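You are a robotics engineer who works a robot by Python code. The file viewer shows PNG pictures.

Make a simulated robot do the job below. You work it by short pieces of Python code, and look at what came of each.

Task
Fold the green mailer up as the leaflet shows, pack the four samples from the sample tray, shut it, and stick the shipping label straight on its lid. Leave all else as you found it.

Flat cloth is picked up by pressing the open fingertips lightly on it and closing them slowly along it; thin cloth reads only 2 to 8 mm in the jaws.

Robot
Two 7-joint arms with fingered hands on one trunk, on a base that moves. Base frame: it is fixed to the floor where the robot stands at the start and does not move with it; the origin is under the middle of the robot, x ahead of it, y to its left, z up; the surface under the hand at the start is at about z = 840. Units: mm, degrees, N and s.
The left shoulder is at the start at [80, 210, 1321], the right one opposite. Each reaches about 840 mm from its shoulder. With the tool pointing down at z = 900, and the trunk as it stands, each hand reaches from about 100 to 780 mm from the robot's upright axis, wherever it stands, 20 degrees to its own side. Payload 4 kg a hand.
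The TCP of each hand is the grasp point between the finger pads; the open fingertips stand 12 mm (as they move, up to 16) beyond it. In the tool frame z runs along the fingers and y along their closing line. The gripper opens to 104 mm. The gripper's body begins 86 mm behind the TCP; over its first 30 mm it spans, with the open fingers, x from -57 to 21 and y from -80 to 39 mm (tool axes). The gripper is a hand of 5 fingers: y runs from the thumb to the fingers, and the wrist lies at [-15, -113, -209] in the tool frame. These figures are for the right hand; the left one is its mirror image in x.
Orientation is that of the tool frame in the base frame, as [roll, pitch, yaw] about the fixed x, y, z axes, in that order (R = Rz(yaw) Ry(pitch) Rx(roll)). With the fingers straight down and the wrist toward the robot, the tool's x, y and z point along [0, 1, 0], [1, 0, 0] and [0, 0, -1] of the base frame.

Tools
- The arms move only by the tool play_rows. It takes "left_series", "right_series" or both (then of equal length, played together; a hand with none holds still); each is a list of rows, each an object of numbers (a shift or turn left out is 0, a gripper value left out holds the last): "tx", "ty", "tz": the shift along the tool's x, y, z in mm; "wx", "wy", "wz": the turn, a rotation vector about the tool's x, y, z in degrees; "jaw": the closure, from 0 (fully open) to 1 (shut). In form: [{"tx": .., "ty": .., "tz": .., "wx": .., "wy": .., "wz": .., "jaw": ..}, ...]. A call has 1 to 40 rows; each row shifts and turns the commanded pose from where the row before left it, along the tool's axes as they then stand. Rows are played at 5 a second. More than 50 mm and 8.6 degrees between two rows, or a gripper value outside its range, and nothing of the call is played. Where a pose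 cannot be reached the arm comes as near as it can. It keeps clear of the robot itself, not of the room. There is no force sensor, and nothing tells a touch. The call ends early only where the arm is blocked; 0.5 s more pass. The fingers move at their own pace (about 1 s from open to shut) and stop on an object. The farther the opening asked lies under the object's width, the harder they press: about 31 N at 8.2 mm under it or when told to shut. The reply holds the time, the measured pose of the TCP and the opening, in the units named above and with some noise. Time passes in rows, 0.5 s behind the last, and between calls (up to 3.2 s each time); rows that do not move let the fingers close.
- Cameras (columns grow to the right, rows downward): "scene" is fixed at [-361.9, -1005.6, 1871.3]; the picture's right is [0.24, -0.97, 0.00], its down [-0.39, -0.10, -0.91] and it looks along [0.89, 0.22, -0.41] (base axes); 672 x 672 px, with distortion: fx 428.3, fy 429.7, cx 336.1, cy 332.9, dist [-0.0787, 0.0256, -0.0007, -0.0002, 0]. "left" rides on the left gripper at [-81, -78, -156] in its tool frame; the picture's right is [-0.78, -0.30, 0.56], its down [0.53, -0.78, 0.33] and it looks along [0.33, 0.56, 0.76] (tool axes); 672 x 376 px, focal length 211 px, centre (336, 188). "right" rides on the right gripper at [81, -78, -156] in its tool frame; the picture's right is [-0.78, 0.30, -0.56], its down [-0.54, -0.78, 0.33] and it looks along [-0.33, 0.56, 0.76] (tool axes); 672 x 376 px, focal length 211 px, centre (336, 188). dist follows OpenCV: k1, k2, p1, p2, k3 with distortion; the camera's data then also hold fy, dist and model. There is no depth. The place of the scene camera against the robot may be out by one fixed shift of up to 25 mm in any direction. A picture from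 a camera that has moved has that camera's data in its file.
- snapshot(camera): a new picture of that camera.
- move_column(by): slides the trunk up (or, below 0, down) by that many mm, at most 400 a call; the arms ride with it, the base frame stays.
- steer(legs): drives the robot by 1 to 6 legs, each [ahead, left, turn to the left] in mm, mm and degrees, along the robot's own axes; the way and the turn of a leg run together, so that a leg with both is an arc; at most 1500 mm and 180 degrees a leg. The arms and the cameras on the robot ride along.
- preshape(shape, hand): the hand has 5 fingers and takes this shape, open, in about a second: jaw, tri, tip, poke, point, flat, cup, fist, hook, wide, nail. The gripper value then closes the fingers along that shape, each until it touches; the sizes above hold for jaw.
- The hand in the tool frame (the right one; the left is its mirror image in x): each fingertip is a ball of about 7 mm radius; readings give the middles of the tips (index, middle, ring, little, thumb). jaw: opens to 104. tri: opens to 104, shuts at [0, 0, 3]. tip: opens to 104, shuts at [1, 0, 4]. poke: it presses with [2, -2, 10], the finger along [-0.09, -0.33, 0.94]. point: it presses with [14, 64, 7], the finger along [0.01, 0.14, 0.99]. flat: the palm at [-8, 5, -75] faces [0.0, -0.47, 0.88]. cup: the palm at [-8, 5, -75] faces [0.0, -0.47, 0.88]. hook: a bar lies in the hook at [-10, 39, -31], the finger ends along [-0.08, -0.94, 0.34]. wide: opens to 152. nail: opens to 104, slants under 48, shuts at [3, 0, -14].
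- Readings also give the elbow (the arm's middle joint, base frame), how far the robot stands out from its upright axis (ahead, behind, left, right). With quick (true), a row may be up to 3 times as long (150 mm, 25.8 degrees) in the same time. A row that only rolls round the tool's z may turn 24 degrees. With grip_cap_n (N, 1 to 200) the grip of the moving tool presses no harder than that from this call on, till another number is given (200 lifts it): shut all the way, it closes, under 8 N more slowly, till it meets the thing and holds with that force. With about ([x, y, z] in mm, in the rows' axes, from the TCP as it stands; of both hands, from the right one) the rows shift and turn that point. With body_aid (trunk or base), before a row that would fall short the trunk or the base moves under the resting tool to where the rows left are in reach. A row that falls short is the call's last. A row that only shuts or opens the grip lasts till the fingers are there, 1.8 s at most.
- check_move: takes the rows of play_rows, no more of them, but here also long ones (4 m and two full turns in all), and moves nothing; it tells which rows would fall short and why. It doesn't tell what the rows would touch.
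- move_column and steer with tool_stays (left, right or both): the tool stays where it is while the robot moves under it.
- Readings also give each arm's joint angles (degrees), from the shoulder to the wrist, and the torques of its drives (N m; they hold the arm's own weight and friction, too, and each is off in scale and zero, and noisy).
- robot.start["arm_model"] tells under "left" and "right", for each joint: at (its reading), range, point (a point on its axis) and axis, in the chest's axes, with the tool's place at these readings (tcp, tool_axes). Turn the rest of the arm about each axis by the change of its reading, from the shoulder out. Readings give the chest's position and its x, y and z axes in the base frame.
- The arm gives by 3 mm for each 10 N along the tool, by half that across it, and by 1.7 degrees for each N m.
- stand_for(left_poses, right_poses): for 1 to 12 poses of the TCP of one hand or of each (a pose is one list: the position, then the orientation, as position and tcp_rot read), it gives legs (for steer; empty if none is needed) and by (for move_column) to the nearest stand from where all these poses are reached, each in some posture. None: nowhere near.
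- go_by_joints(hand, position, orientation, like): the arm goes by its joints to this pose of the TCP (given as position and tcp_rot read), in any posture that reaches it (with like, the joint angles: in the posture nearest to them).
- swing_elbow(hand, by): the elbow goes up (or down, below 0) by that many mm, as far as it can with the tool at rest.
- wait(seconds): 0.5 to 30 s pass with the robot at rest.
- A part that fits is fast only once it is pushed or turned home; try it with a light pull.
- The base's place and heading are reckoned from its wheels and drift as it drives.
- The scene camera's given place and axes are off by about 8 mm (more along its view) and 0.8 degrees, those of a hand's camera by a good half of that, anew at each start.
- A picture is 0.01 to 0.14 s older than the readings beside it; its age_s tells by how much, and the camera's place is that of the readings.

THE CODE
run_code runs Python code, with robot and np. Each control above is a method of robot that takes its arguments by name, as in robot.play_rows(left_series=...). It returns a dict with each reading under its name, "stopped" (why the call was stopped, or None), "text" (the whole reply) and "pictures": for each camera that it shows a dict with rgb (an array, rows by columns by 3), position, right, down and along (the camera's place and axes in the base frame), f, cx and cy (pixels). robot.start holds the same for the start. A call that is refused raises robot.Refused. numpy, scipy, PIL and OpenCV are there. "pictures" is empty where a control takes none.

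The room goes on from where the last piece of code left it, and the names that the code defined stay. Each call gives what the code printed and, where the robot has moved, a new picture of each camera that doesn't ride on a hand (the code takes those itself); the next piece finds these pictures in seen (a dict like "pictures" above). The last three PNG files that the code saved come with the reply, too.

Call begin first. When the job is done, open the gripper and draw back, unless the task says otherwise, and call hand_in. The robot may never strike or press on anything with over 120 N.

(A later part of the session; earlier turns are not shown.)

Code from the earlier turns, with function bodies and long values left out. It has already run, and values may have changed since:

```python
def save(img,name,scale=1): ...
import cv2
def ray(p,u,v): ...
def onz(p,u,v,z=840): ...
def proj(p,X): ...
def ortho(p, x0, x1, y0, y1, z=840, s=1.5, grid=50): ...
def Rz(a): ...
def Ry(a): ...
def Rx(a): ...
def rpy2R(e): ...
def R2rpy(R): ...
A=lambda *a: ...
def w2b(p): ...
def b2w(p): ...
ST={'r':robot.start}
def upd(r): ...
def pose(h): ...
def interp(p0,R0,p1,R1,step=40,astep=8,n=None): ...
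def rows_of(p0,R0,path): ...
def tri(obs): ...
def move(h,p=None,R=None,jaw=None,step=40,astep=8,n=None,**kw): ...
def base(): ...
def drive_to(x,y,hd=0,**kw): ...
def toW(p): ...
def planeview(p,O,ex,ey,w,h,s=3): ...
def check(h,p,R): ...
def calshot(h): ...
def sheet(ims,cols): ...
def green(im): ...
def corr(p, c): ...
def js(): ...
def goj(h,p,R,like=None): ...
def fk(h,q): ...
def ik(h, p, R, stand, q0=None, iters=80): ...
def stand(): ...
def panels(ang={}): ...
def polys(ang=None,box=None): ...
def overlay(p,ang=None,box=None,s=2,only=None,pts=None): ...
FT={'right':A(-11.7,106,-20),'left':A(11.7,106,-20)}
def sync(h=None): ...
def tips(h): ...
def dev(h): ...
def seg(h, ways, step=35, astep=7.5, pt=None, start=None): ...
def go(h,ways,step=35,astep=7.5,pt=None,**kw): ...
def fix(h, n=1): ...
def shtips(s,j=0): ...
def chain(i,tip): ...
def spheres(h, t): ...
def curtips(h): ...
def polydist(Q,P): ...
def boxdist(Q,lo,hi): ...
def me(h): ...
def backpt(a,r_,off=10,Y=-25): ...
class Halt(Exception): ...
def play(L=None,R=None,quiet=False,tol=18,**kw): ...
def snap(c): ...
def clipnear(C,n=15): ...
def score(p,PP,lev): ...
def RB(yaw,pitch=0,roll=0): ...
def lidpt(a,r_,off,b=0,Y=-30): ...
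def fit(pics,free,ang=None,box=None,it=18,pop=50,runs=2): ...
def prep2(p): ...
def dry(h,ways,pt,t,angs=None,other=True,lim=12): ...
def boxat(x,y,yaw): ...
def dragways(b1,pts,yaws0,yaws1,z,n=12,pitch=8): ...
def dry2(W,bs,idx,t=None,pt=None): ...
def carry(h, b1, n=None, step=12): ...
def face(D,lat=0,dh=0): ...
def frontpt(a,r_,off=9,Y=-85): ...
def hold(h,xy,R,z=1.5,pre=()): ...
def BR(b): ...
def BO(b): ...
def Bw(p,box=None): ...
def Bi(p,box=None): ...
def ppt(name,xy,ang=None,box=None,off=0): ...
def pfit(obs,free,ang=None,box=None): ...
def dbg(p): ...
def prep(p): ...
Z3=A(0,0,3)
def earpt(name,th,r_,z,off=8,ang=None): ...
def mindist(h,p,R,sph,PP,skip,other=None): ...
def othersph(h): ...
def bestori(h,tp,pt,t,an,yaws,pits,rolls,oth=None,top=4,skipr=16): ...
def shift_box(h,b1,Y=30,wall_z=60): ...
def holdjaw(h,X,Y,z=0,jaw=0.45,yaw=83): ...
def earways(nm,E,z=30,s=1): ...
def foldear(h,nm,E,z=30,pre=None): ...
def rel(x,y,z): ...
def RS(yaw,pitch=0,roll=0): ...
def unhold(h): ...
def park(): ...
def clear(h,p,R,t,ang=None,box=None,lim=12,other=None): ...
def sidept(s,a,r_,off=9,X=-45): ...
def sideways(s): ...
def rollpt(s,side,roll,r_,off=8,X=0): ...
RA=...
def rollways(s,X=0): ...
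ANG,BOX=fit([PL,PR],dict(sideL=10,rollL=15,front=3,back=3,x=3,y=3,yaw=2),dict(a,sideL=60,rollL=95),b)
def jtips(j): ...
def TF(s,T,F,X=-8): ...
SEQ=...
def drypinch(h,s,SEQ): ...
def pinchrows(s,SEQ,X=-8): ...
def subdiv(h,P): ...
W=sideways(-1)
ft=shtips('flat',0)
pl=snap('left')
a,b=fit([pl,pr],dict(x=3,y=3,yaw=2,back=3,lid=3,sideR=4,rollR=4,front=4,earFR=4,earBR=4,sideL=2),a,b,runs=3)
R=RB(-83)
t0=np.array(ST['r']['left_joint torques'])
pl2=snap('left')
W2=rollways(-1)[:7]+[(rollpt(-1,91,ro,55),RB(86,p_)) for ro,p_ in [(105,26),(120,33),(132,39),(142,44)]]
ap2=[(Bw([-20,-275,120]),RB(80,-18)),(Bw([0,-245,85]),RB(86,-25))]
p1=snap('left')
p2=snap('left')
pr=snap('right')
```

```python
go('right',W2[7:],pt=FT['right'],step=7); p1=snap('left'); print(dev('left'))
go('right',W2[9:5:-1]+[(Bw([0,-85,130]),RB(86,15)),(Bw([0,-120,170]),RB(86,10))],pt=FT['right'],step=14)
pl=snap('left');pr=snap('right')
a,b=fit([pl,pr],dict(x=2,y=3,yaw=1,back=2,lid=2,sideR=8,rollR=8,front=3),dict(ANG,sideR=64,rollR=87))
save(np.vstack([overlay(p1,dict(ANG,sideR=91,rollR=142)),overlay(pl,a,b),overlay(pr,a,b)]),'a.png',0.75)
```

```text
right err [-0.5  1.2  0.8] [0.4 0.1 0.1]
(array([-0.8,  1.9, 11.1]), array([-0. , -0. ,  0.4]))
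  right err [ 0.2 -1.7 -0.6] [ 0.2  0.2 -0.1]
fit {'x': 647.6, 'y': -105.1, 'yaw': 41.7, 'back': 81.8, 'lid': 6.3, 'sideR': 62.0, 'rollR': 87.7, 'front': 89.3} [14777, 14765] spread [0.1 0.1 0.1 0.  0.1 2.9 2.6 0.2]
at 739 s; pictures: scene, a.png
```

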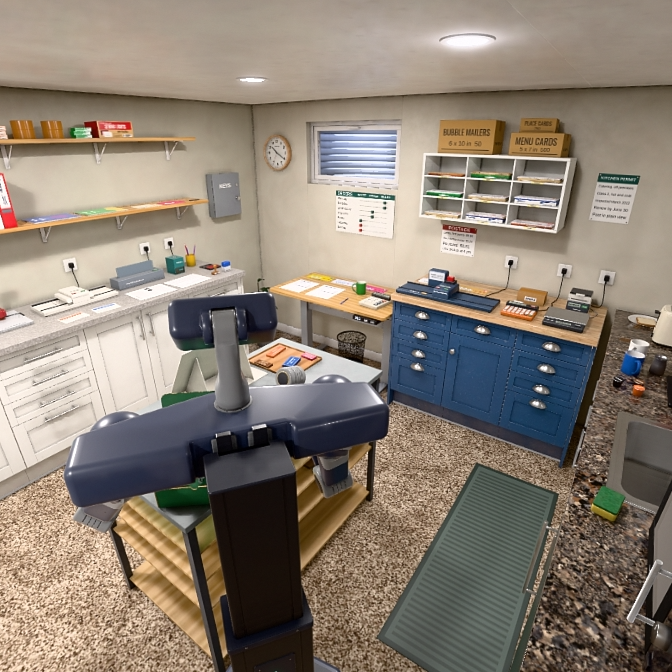

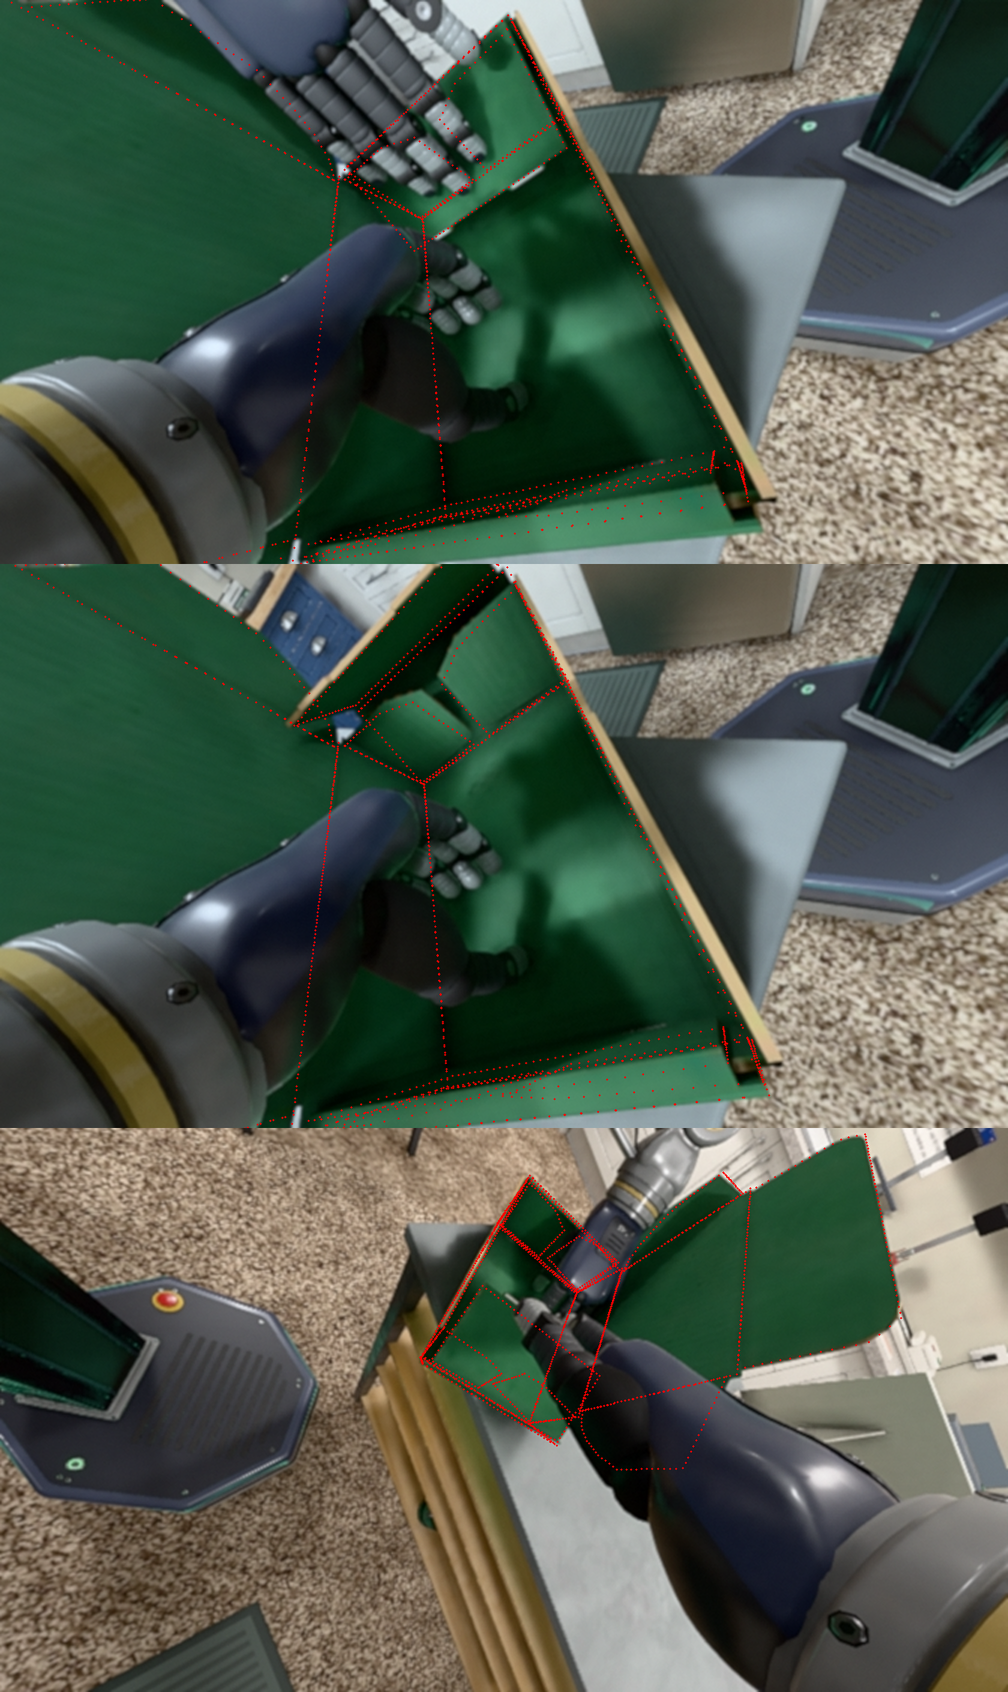

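```python
ANG.update(a);BOX.update(b); BOX['x']+=1.2; BOX['y']-=1.2
go('right',[(Bw([-8,-165,185]),RB(90,-10))],step=25)
upd(robot.preshape(shape='jaw',hand='right'))
drypinch('right',-1,SEQ)
p,R,j=TF(-1,*SEQ[0][:2]); print(Bi(p),j)
go('right',[(p+A(0,0,70),R,j)],step=20); fix('right')
go('right',[(p+A(0,0,35),R,j)],step=10)
pl=snap('left');pr=snap('right')
a,b=fit([pl,pr],dict(x=2,y=3,yaw=1,back=2,lid=2,sideR=3,rollR=3,front=2,sideL=4),ANG)
save(np.vstack([overlay(pl,a,b),overlay(pr,a,b)]),'a.png',1)
```

```text
right err [-1.4 -0.9 -2.2] [ 0.1 -0.1 -0.3]
(190, 52) (108, 125) 0.09 {} 0 32
(152, 50) (72, 124) 0.1 {'sideR': ('thumb2', 1), 'stripR': ('thumb2', 6), 'rollR': ('index2', 6)} 0 39
(139, 54) (60, 122) 0.14 {'sideR': ('thumb2', 1), 'rollR': ('middle2', 10)} 0 41
(127, 56) (52, 112) 0.24 {'sideR': ('thumb2', 2), 'earFR': ('thumb2', 5)} 0 44
(126.5, 56) (58, 92) 0.39 {'sideR': ('thumb2', 1), 'rollR': ('middle2', -2), 'earFR': ('thumb2', 4)} 0 45
(126.5, 54) (58, 72) 0.46 {'sideR': ('thumb2', 1), 'rollR': ('middle2', -1), 'earFR': ('thumb2', 4)} 0 46
(126.5, 48) (63, 55) 0.52 {'sideR': ('thumb2', 1), 'rollR': ('middle2', -1), 'earFR': ('thumb2', 4)} 0 46
(126.5, 41) (73, 41) 0.62 {'sideR': ('thumb2', 1), 'stripR': ('thumb1', 10), 'rollR': ('middle2', -1), 'earFR': ('thumb2', 4)} 0 45
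(126.5, 33) (87, 31) 0.75 {'sideR': ('thumb2', 1), 'rollR': ('middle2', -1), 'earFR': ('thumb2', 4)} 0 44
(126.5, 28) (100, 27) 0.87 {'sideR': ('thumb2', 1), 'rollR': ('middle2', -1), 'earBR': ('middle2', 0), 'earFR': ('thumb2', 4)} 0 44
[  -8.  -151.3   91.1] 0.0878664549464956
  right err [-0.2 -0.5 -0.4] [ 0.2  0.1 -0.5]
  right fixed (array([ 0.1, -1. , -0.5]), array([-0. ,  0.1,  0.1]))
  right err [-0.7 -0.6 -0.6] [-0.   0.1  0.3]
fit {'x': 650.9, 'y': -110.4, 'yaw': 42.3, 'back': 82.6, 'lid': 4.2, 'sideR': 66.5, 'rollR': 84.4, 'front': 89.0, 'sideL': 86.0} [13552, 13513] spread [0.2 0.1 0.  1.6 2.7 0.9 0.9 0.  0. ]
at 746 s; pictures: scene, a.png
```

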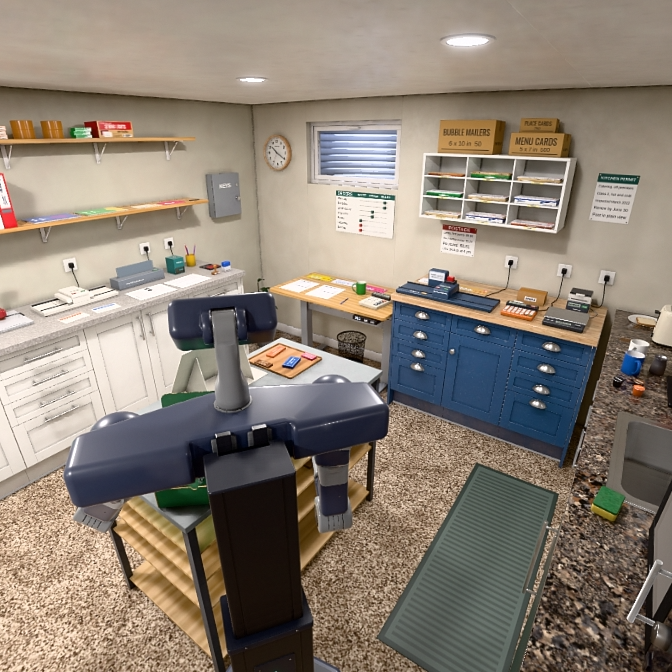

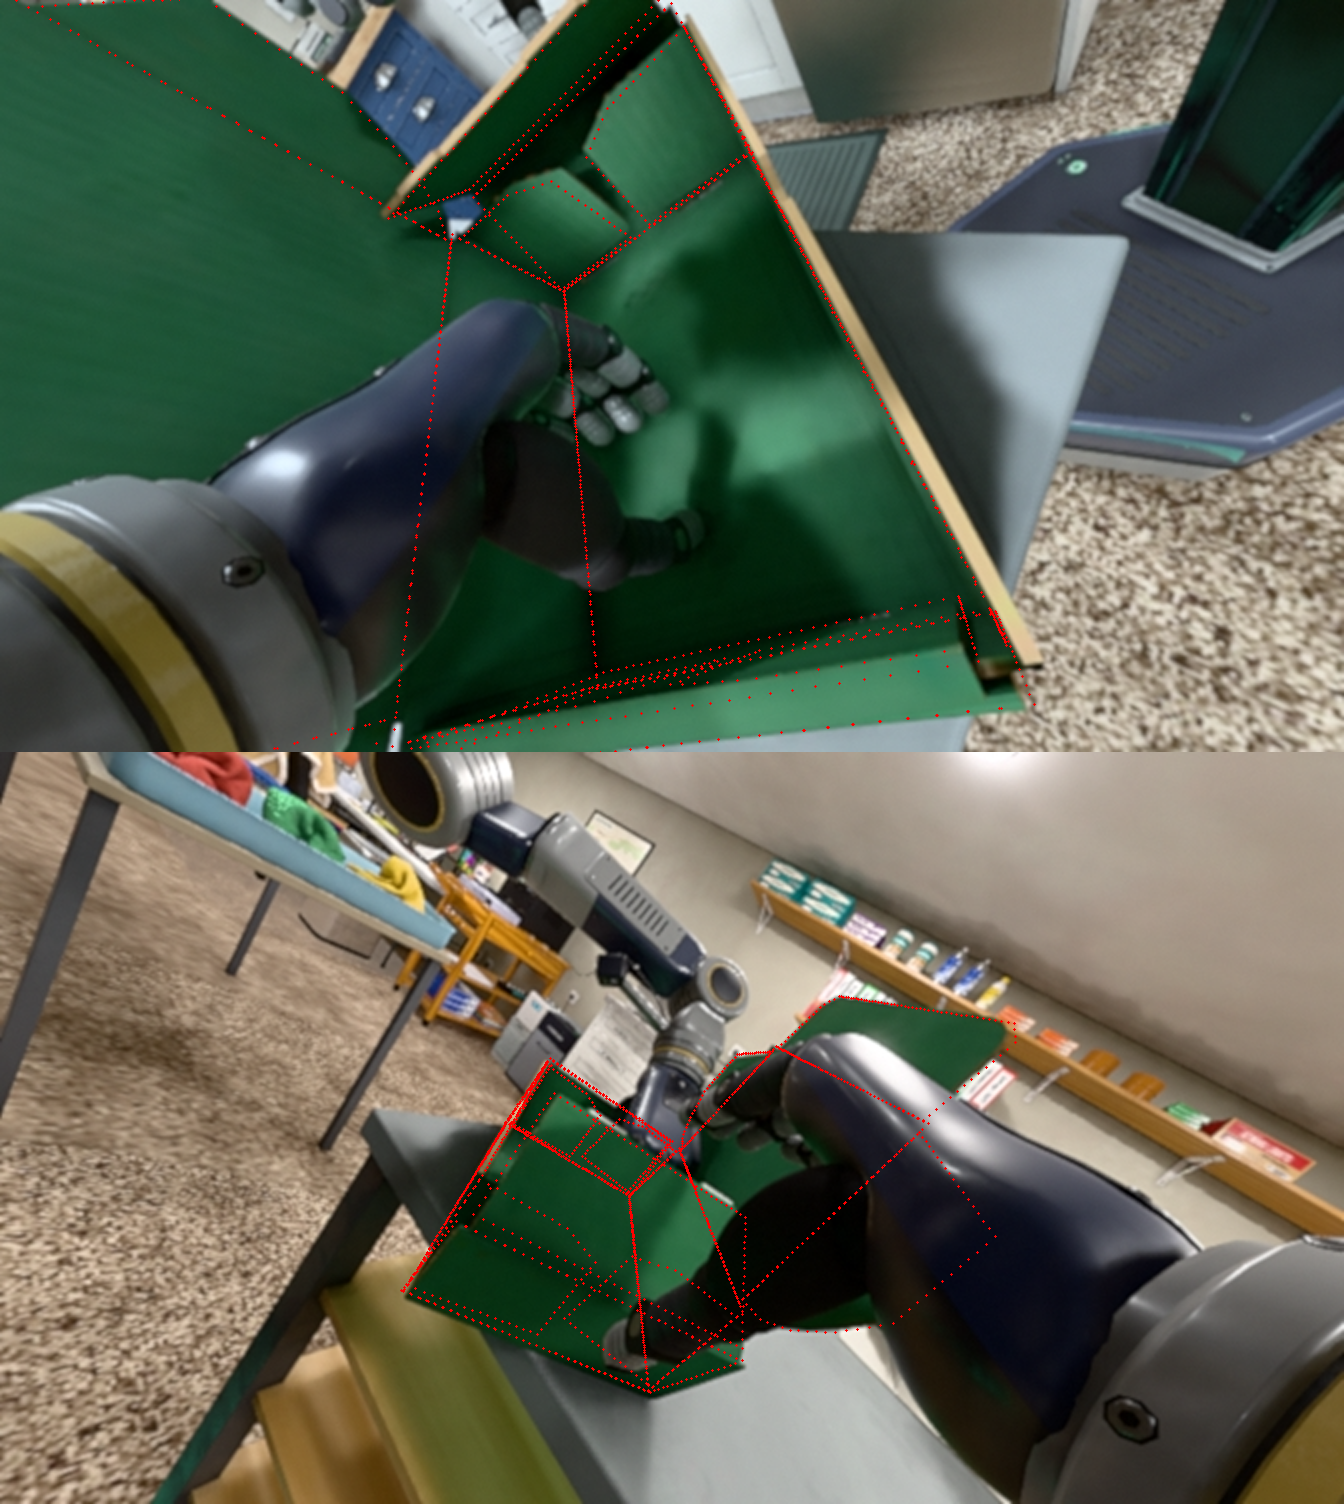

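```python
BOX.update(x=650.5,y=-109.3,yaw=42.2); ANG.update(back=82.6,lid=4.5,front=89)
go('right',[TF(-1,*SEQ[0][:2])],step=10,grip_cap_n=200)
go('right',pinchrows(-1,SEQ[:5]),step=12); p1=snap('left'); print(Bi(tips('right'))[[1,4]], dev('left'))
go('right',pinchrows(-1,SEQ[4:8]),step=12); p2=snap('left'); print(Bi(tips('right'))[[1,4]], dev('left'))
pr=snap('right')
save(np.vstack([overlay(p1,dict(ANG,sideR=90,rollR=88)),overlay(p2,dict(ANG,sideR=90,rollR=143)),overlay(pr,dict(ANG,sideR=90,rollR=143))]),'a.png',0.75)
```

```text
right err [-0.9  0.7 -1. ] [-0.   0.2  0.3]
  right err [2.1 0.4 0.6] [ 0.1  0.3 -0. ]
[[   5.1  -57.2   93.1]
 [  -6.5 -126.4   57.1]] (array([ 2.1,  1.2, 10.9]), array([ 0.3, -0.1,  0.2]))
  right err [ 2.9 -0.5  2.1] [ 0.2  0.1 -0.1]
[[   4.8  -78.2   43.6]
 [  -6.5 -125.1   44. ]] (array([ 1.5,  0.8, 10.8]), array([ 0.2, -0.2,  0.2]))
at 755 s; pictures: scene, a.png
```

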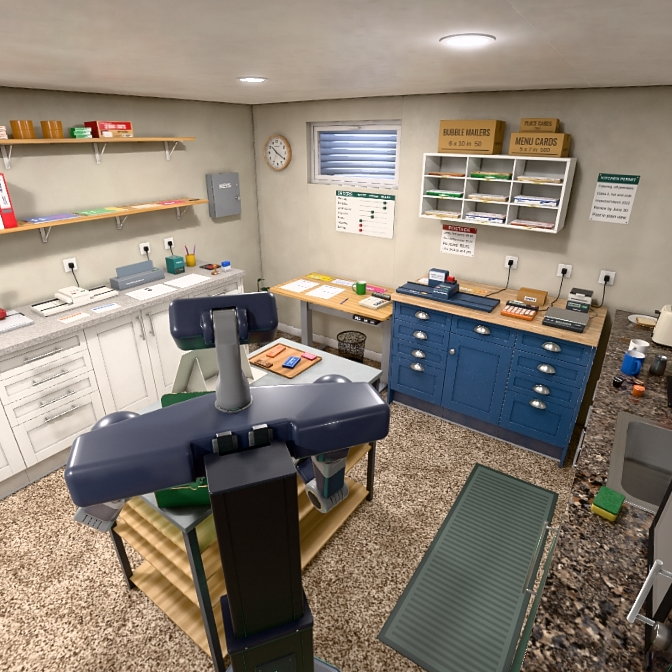

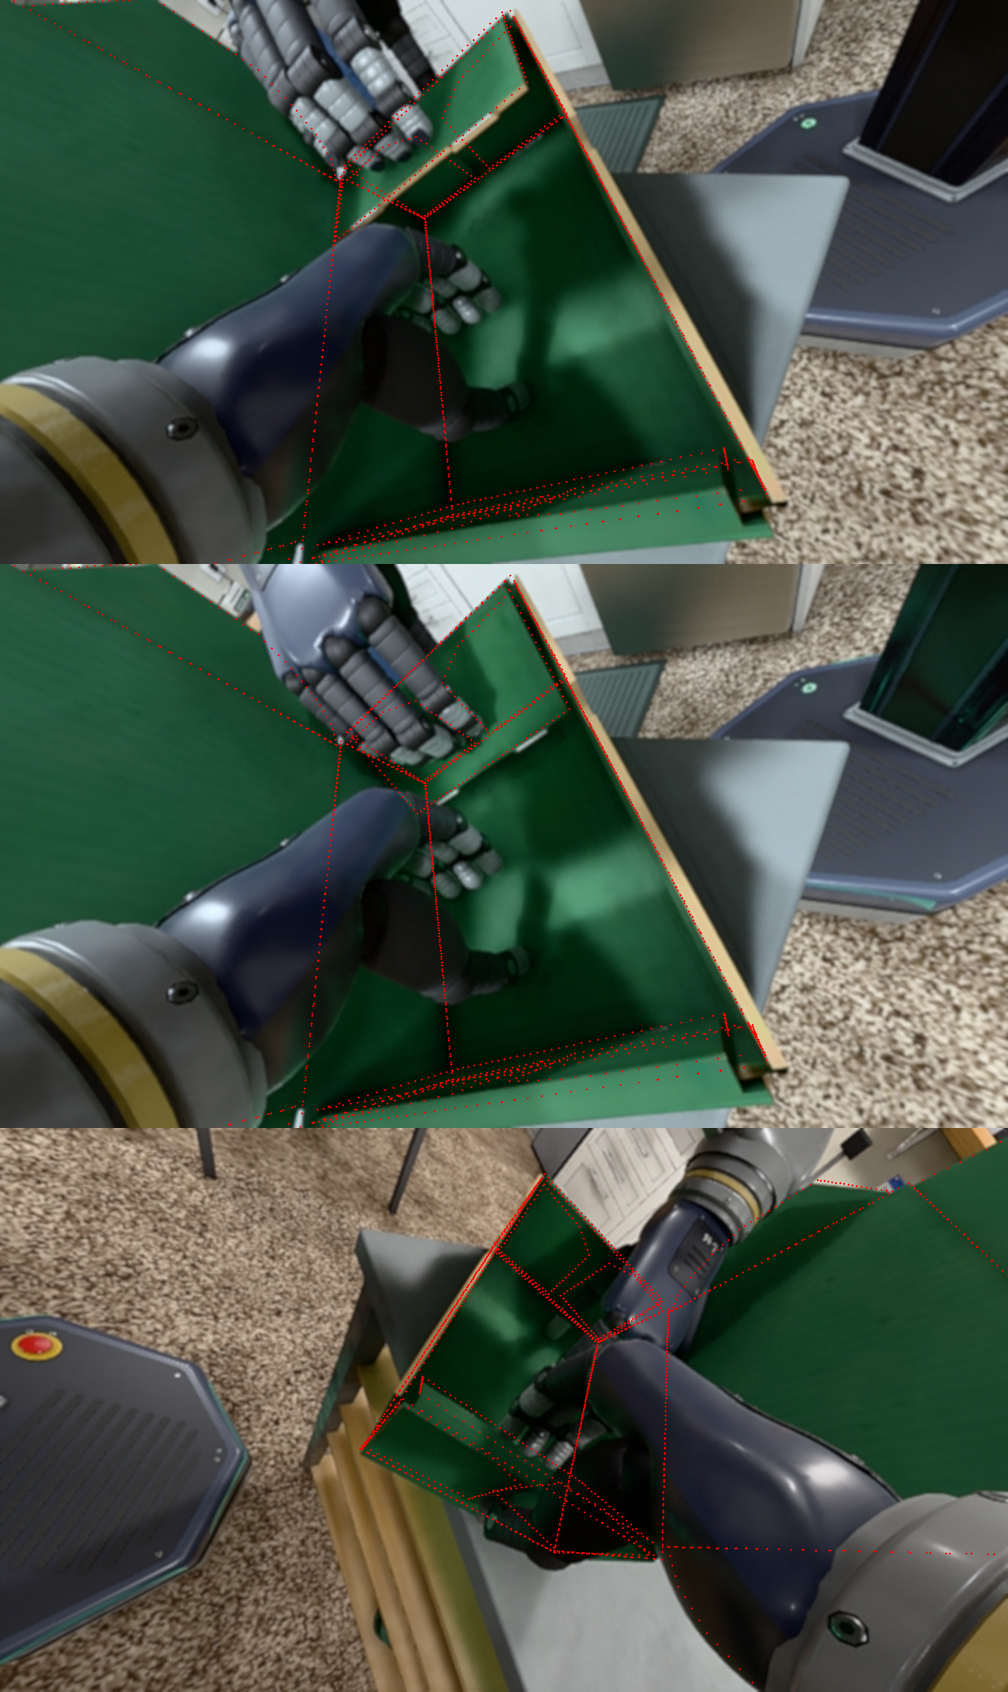

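```python
go('right',pinchrows(-1,SEQ[7:]),step=12); print(Bi(tips('right'))[[1,4]], ST['r']['right_opening'] if 'right_opening' in ST['r'] else list(ST['r'])[:12])
R=RB(90,4); p=Bw([-8,-114,32])
go('right',[(p,R,0.93)]*3,step=8); print(Bi(tips('right'))[[0,1,2,4]])
go('right',[(p,R,1.0)]*5,step=8); print(Bi(tips('right'))[[0,1,2,4]])
p1=snap('left')
go('right',[(p,R,0.65)]*4,step=8); print(Bi(tips('right'))[[0,1,2,4]])
p2=snap('left');pr=snap('right')
an=dict(ANG,sideR=90,rollR=180)
save(np.vstack([overlay(p1,an),overlay(p2,an),overlay(pr,an)]),'a.png',0.75)
```

```text
right err [0.9 1.4 8. ] [0.8 0.2 0.1]
[[   2.7  -94.    35.3]
 [  -6.8 -127.4   38.1]] ['stopped', 'text', 'time_s', 'left_position', 'left_tcp_rot', 'left_grip_width', 'left_shape', 'left_fingertips', 'left_joint angles', 'left_joint torques', 'left_elbow', 'right_position']
  right err [0.2 2.2 7.3] [1.1 0.1 0.3]
[[ -12.4  -95.3   35.6]
 [   2.7  -94.    35.1]
 [  22.   -94.9   38.7]
 [  -6.7 -127.3   38.8]]
  right err [0.4 2.1 7.3] [1.1 0.2 0.3]
[[ -12.4  -95.4   35.6]
 [   2.7  -94.1   35.1]
 [  22.   -95.1   38.7]
 [  -6.6 -127.4   38.8]]
  right err [ 0.6  1.2 -0.2] [ 0.2 -0.2  0.1]
[[ -12.9  -87.8   25. ]
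 [   4.5  -87.4   26.4]
 [  21.5  -87.3   30.2]
 [  -7.3 -139.6   30.3]]
at 762 s; pictures: scene, a.png
```

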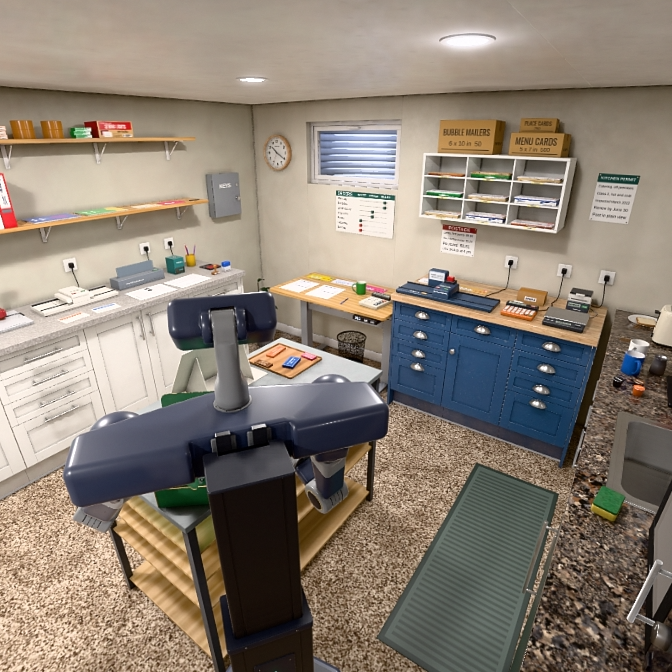

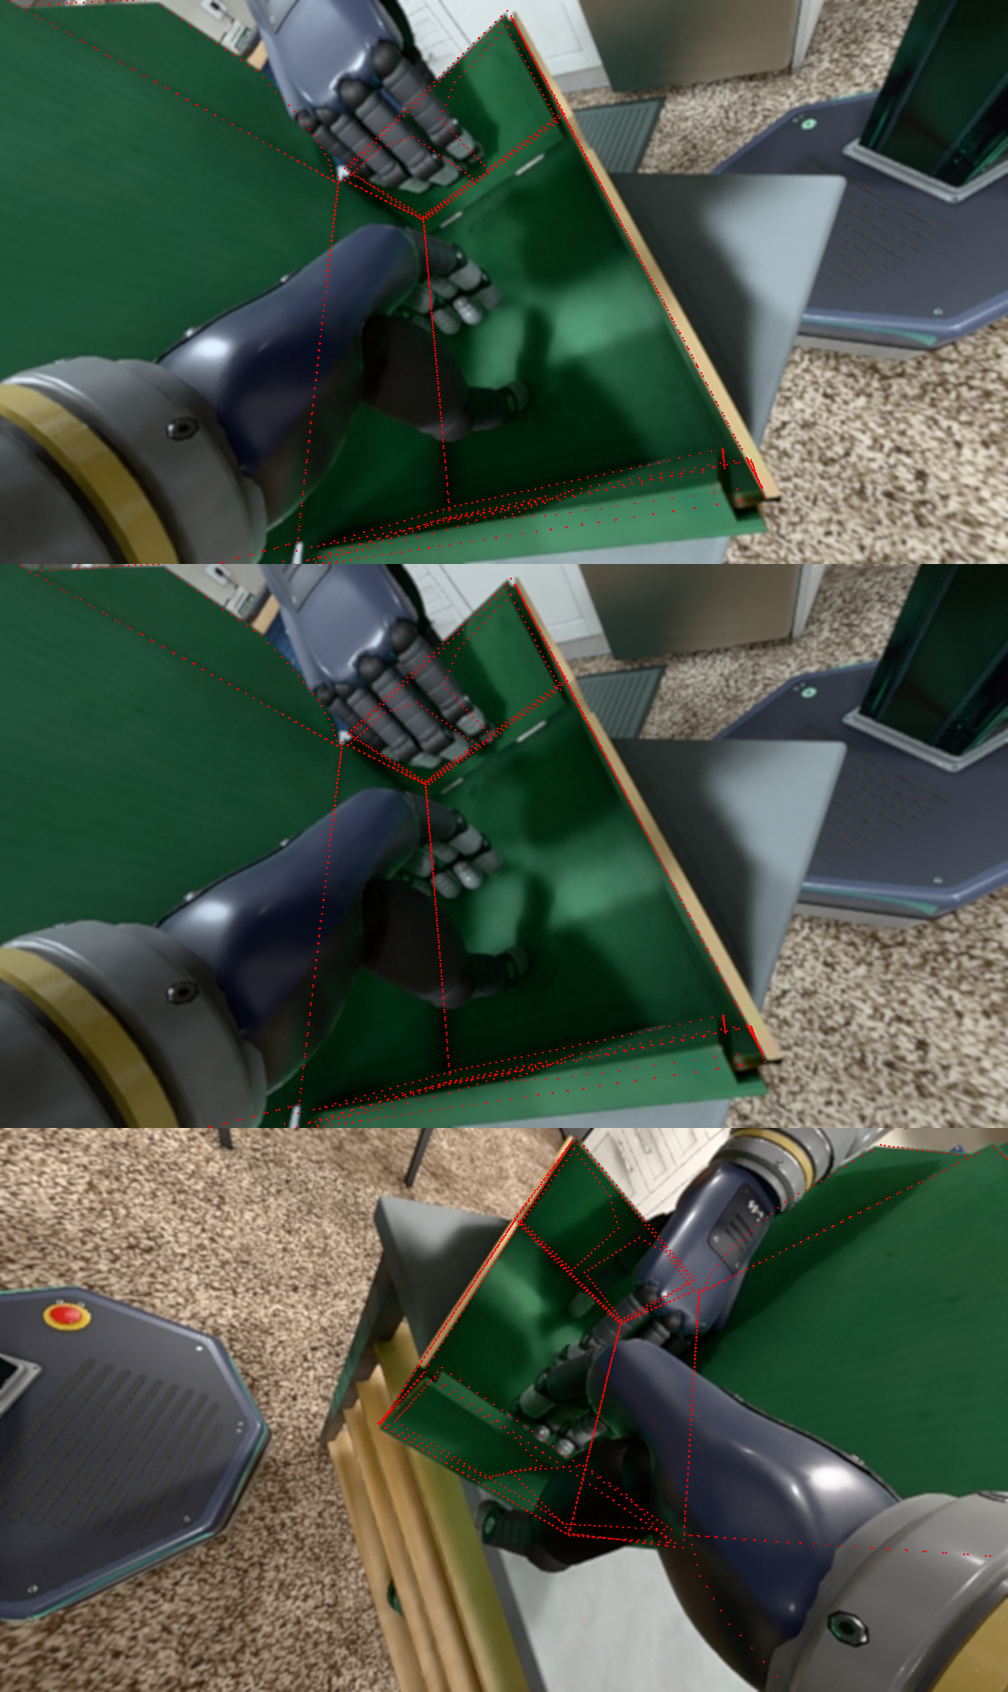

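```python
R=RB(90,4); p=Bw([-8,-112,31])
go('right',[(p,R,0.65)]*2,step=8)
go('right',[(p,R,0.8)]*3,step=8); print(Bi(tips('right'))[[0,1,2,4]])
go('right',[(p,R,1.0)]*5,step=8); print(Bi(tips('right'))[[0,1,2,4]],ST['r']['right_grip_width'])
p1=snap('left');pr=snap('right')
save(np.vstack([cv2.resize(p1['rgb'][0:200,180:480],None,fx=4.48,fy=4.48,interpolation=cv2.INTER_CUBIC),overlay(pr,an)]),'a.png',1)
```

```text
right err [-1.2  0.1  1.2] [ 0.3 -0.   0.1]
  right err [0.8 0.2 0. ] [0.1 0.1 0.2]
[[ -13.2  -95.6   27.1]
 [   4.2  -95.    26.8]
 [  21.1  -97.    30.8]
 [  -6.5 -126.1   29.9]]
  right err [ 2.8 -1.7 -1.3] [0.1 0.1 0.2]
[[ -14.  -104.    25.9]
 [   2.6 -103.2   26.6]
 [  19.3 -103.2   30.4]
 [  -8.3 -121.4   29.9]] 12.8
at 767 s; pictures: scene, a.png
```

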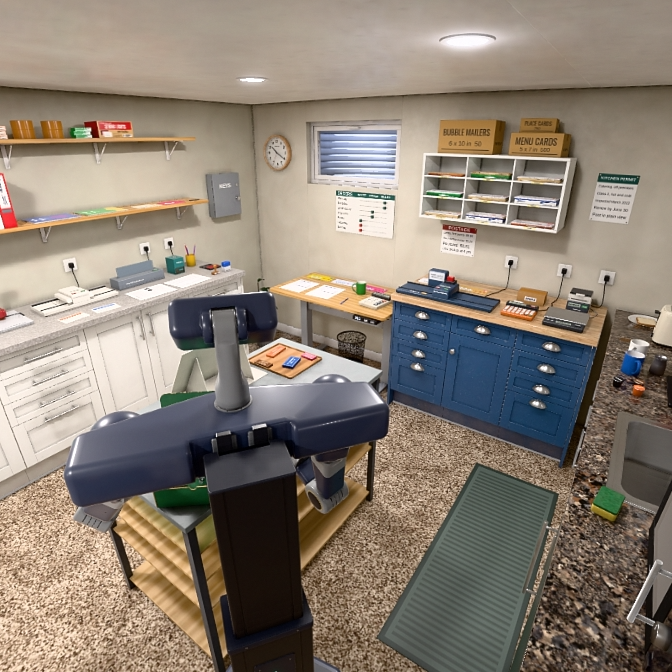

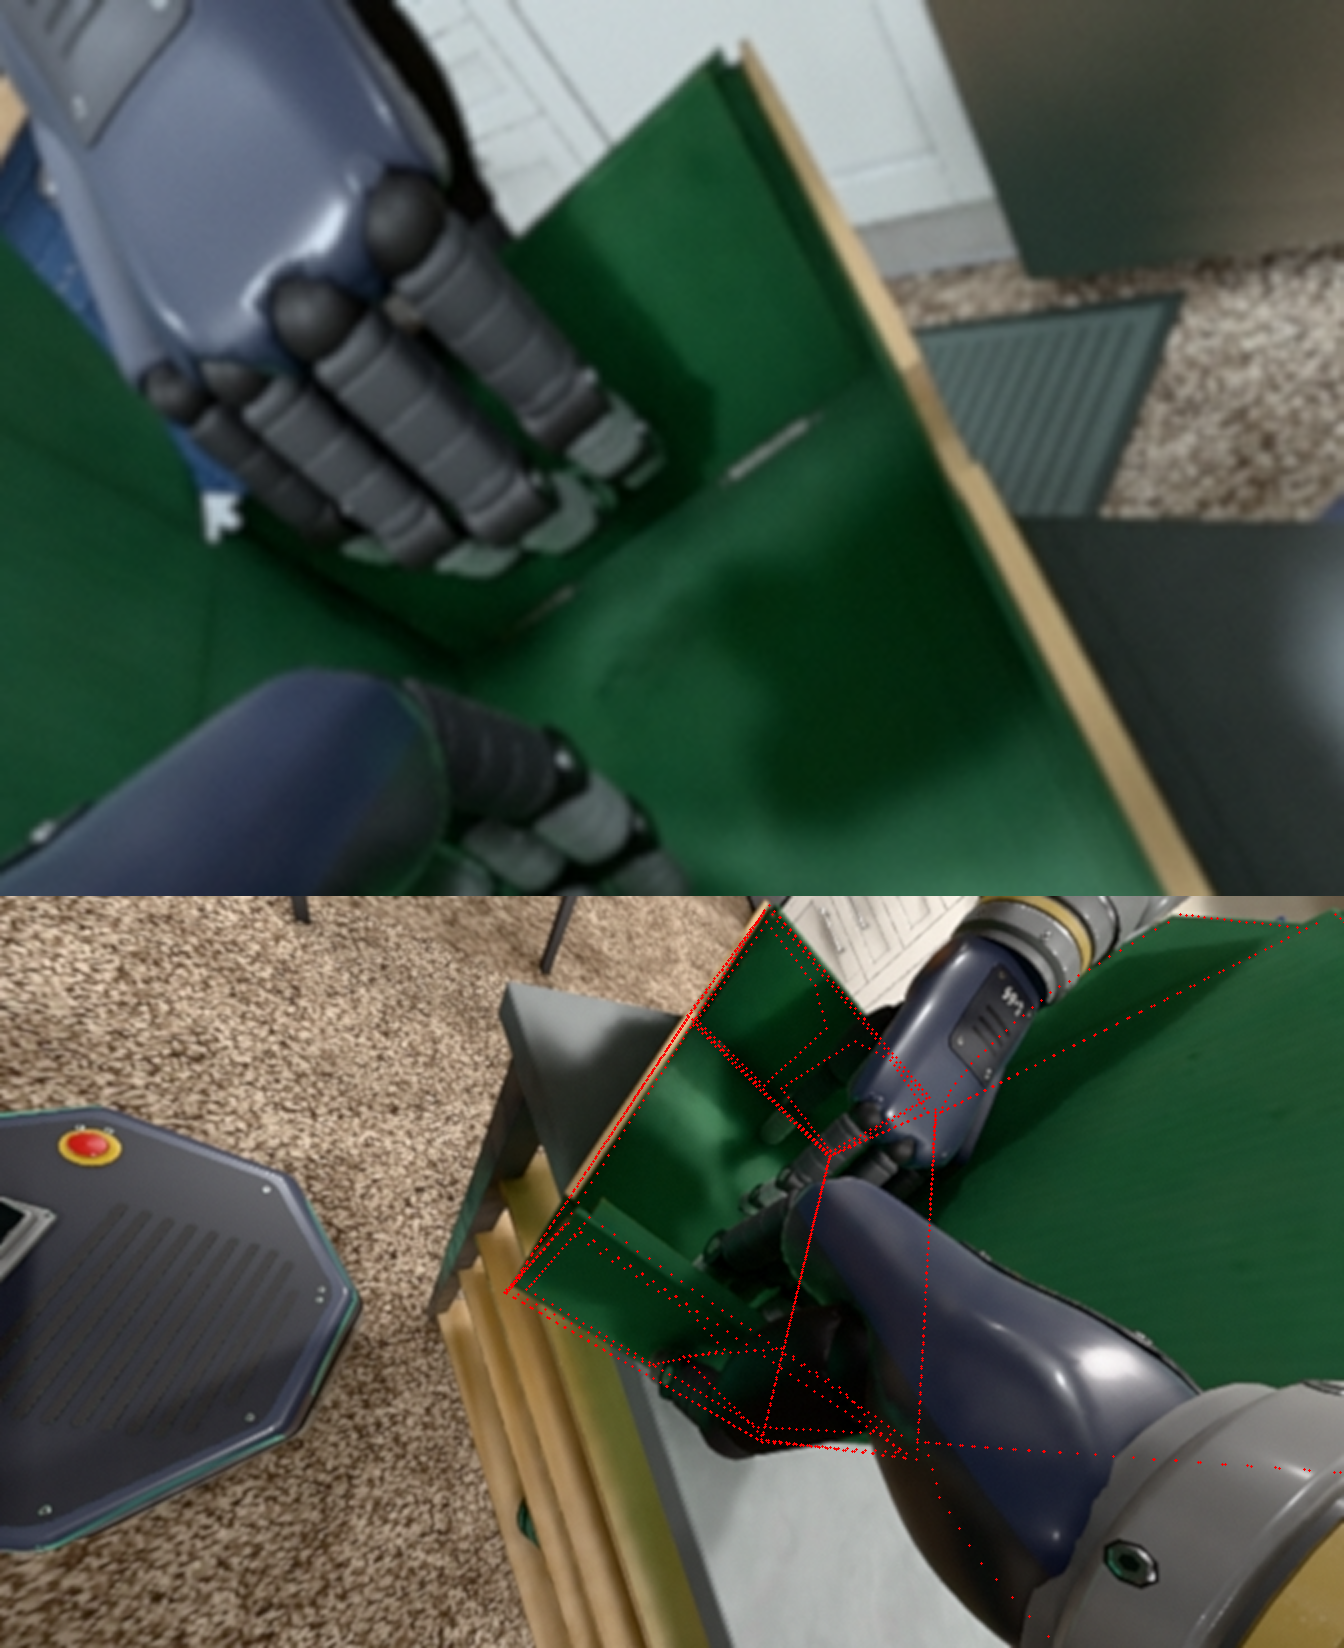

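```python
go('right',[(p,R,0.6)]*4,step=8); print(Bi(tips('right'))[[0,1,2,4]])
go('right',[(Bw([-8,-113,60]),R),(Bw([-8,-113,135]),R)],step=12)
p2=snap('left');pr=snap('right')
save(np.vstack([cv2.resize(p2['rgb'][0:200,180:480],None,fx=4.48,fy=4.48,interpolation=cv2.INTER_CUBIC),overlay(pr,an)]),'a.png',1)
```

```text
right err [-0.7  0.  -0.8] [0.2 0.1 0.2]
[[ -14.1  -83.7   24. ]
 [   1.6  -84.6   24.3]
 [  18.2  -84.3   28.3]
 [  -8.2 -141.4   29.7]]
  right err [0.1 0.2 0.3] [ 0.3 -0.   0.1]
at 771 s; pictures: scene, a.png
```

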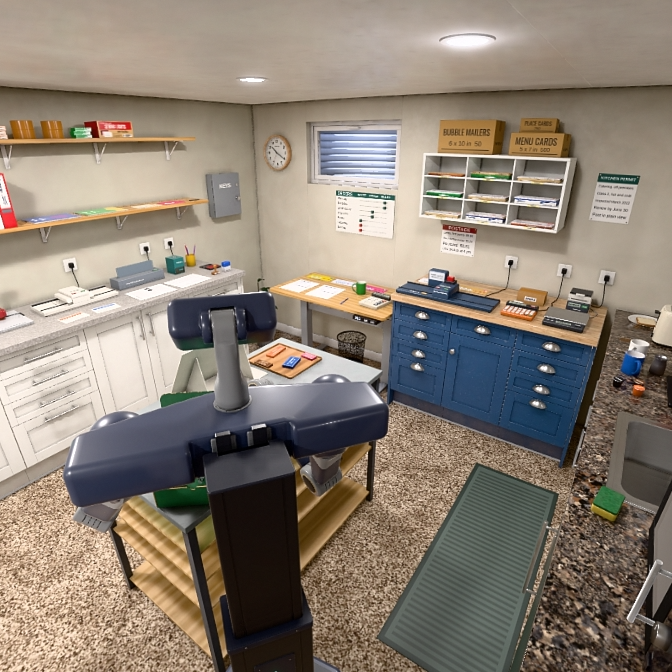

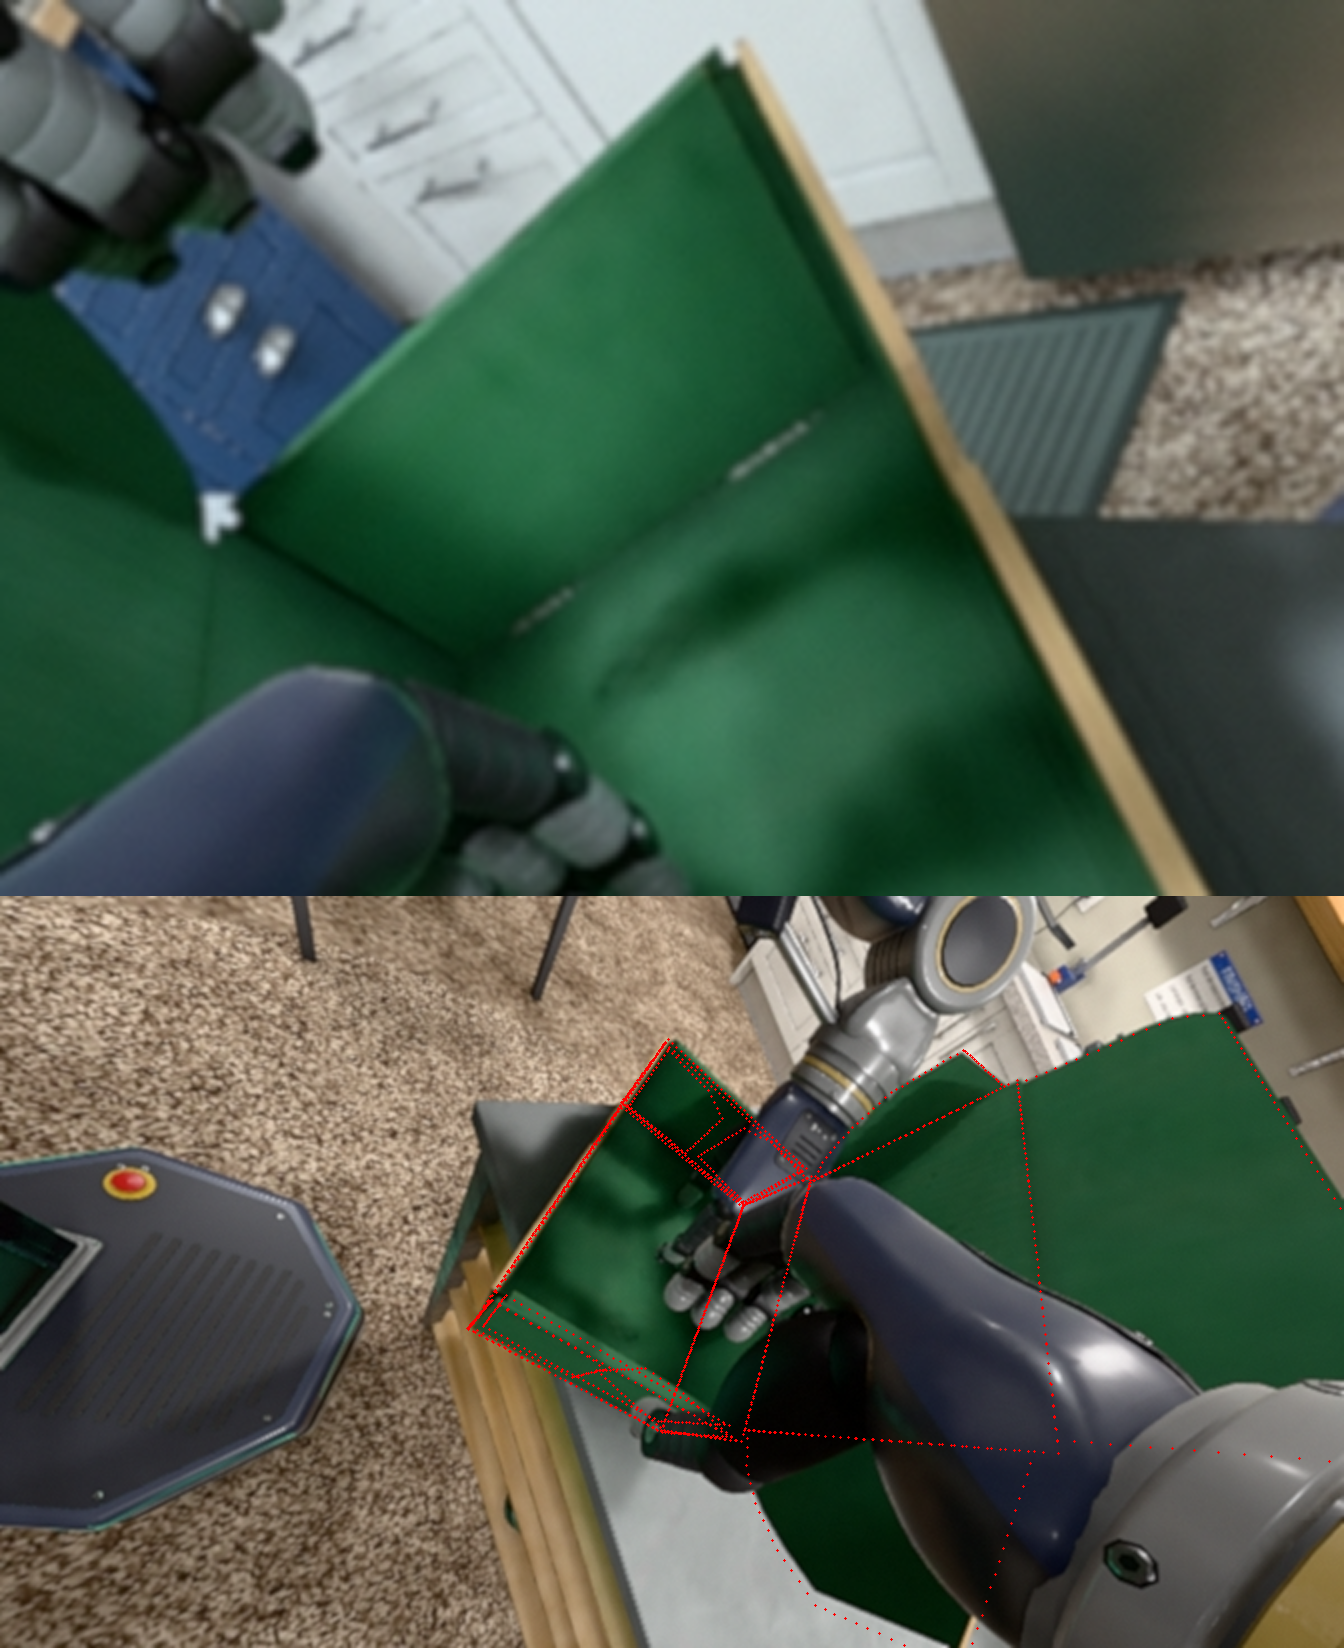

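```python
ANG.update(sideR=90,rollR=180)
go('right',[(Bw([-50,-170,190]),RB(70))],step=25)
unhold('left')
go('left',[(Bw([-50,90,190]),RB(-65))],step=25)
PL1=snap('left');PR1=snap('right')
save(np.vstack([cv2.resize(PL1['rgb'][20:300,180:480],None,fx=4,fy=4,interpolation=cv2.INTER_CUBIC)]),'a.png',1)
save(np.vstack([cv2.resize(PR1['rgb'][20:300,180:480],None,fx=4,fy=4,interpolation=cv2.INTER_CUBIC)]),'b.png',1)
```

```text
right err [-0.3 -3.  -0.1] [ 0.3  0.3 -0. ]
  left err [ 0.9  0.2 -1.5] [ 0.1  0.2 -0.1]
at 778 s; pictures: scene, a.png, b.png
```

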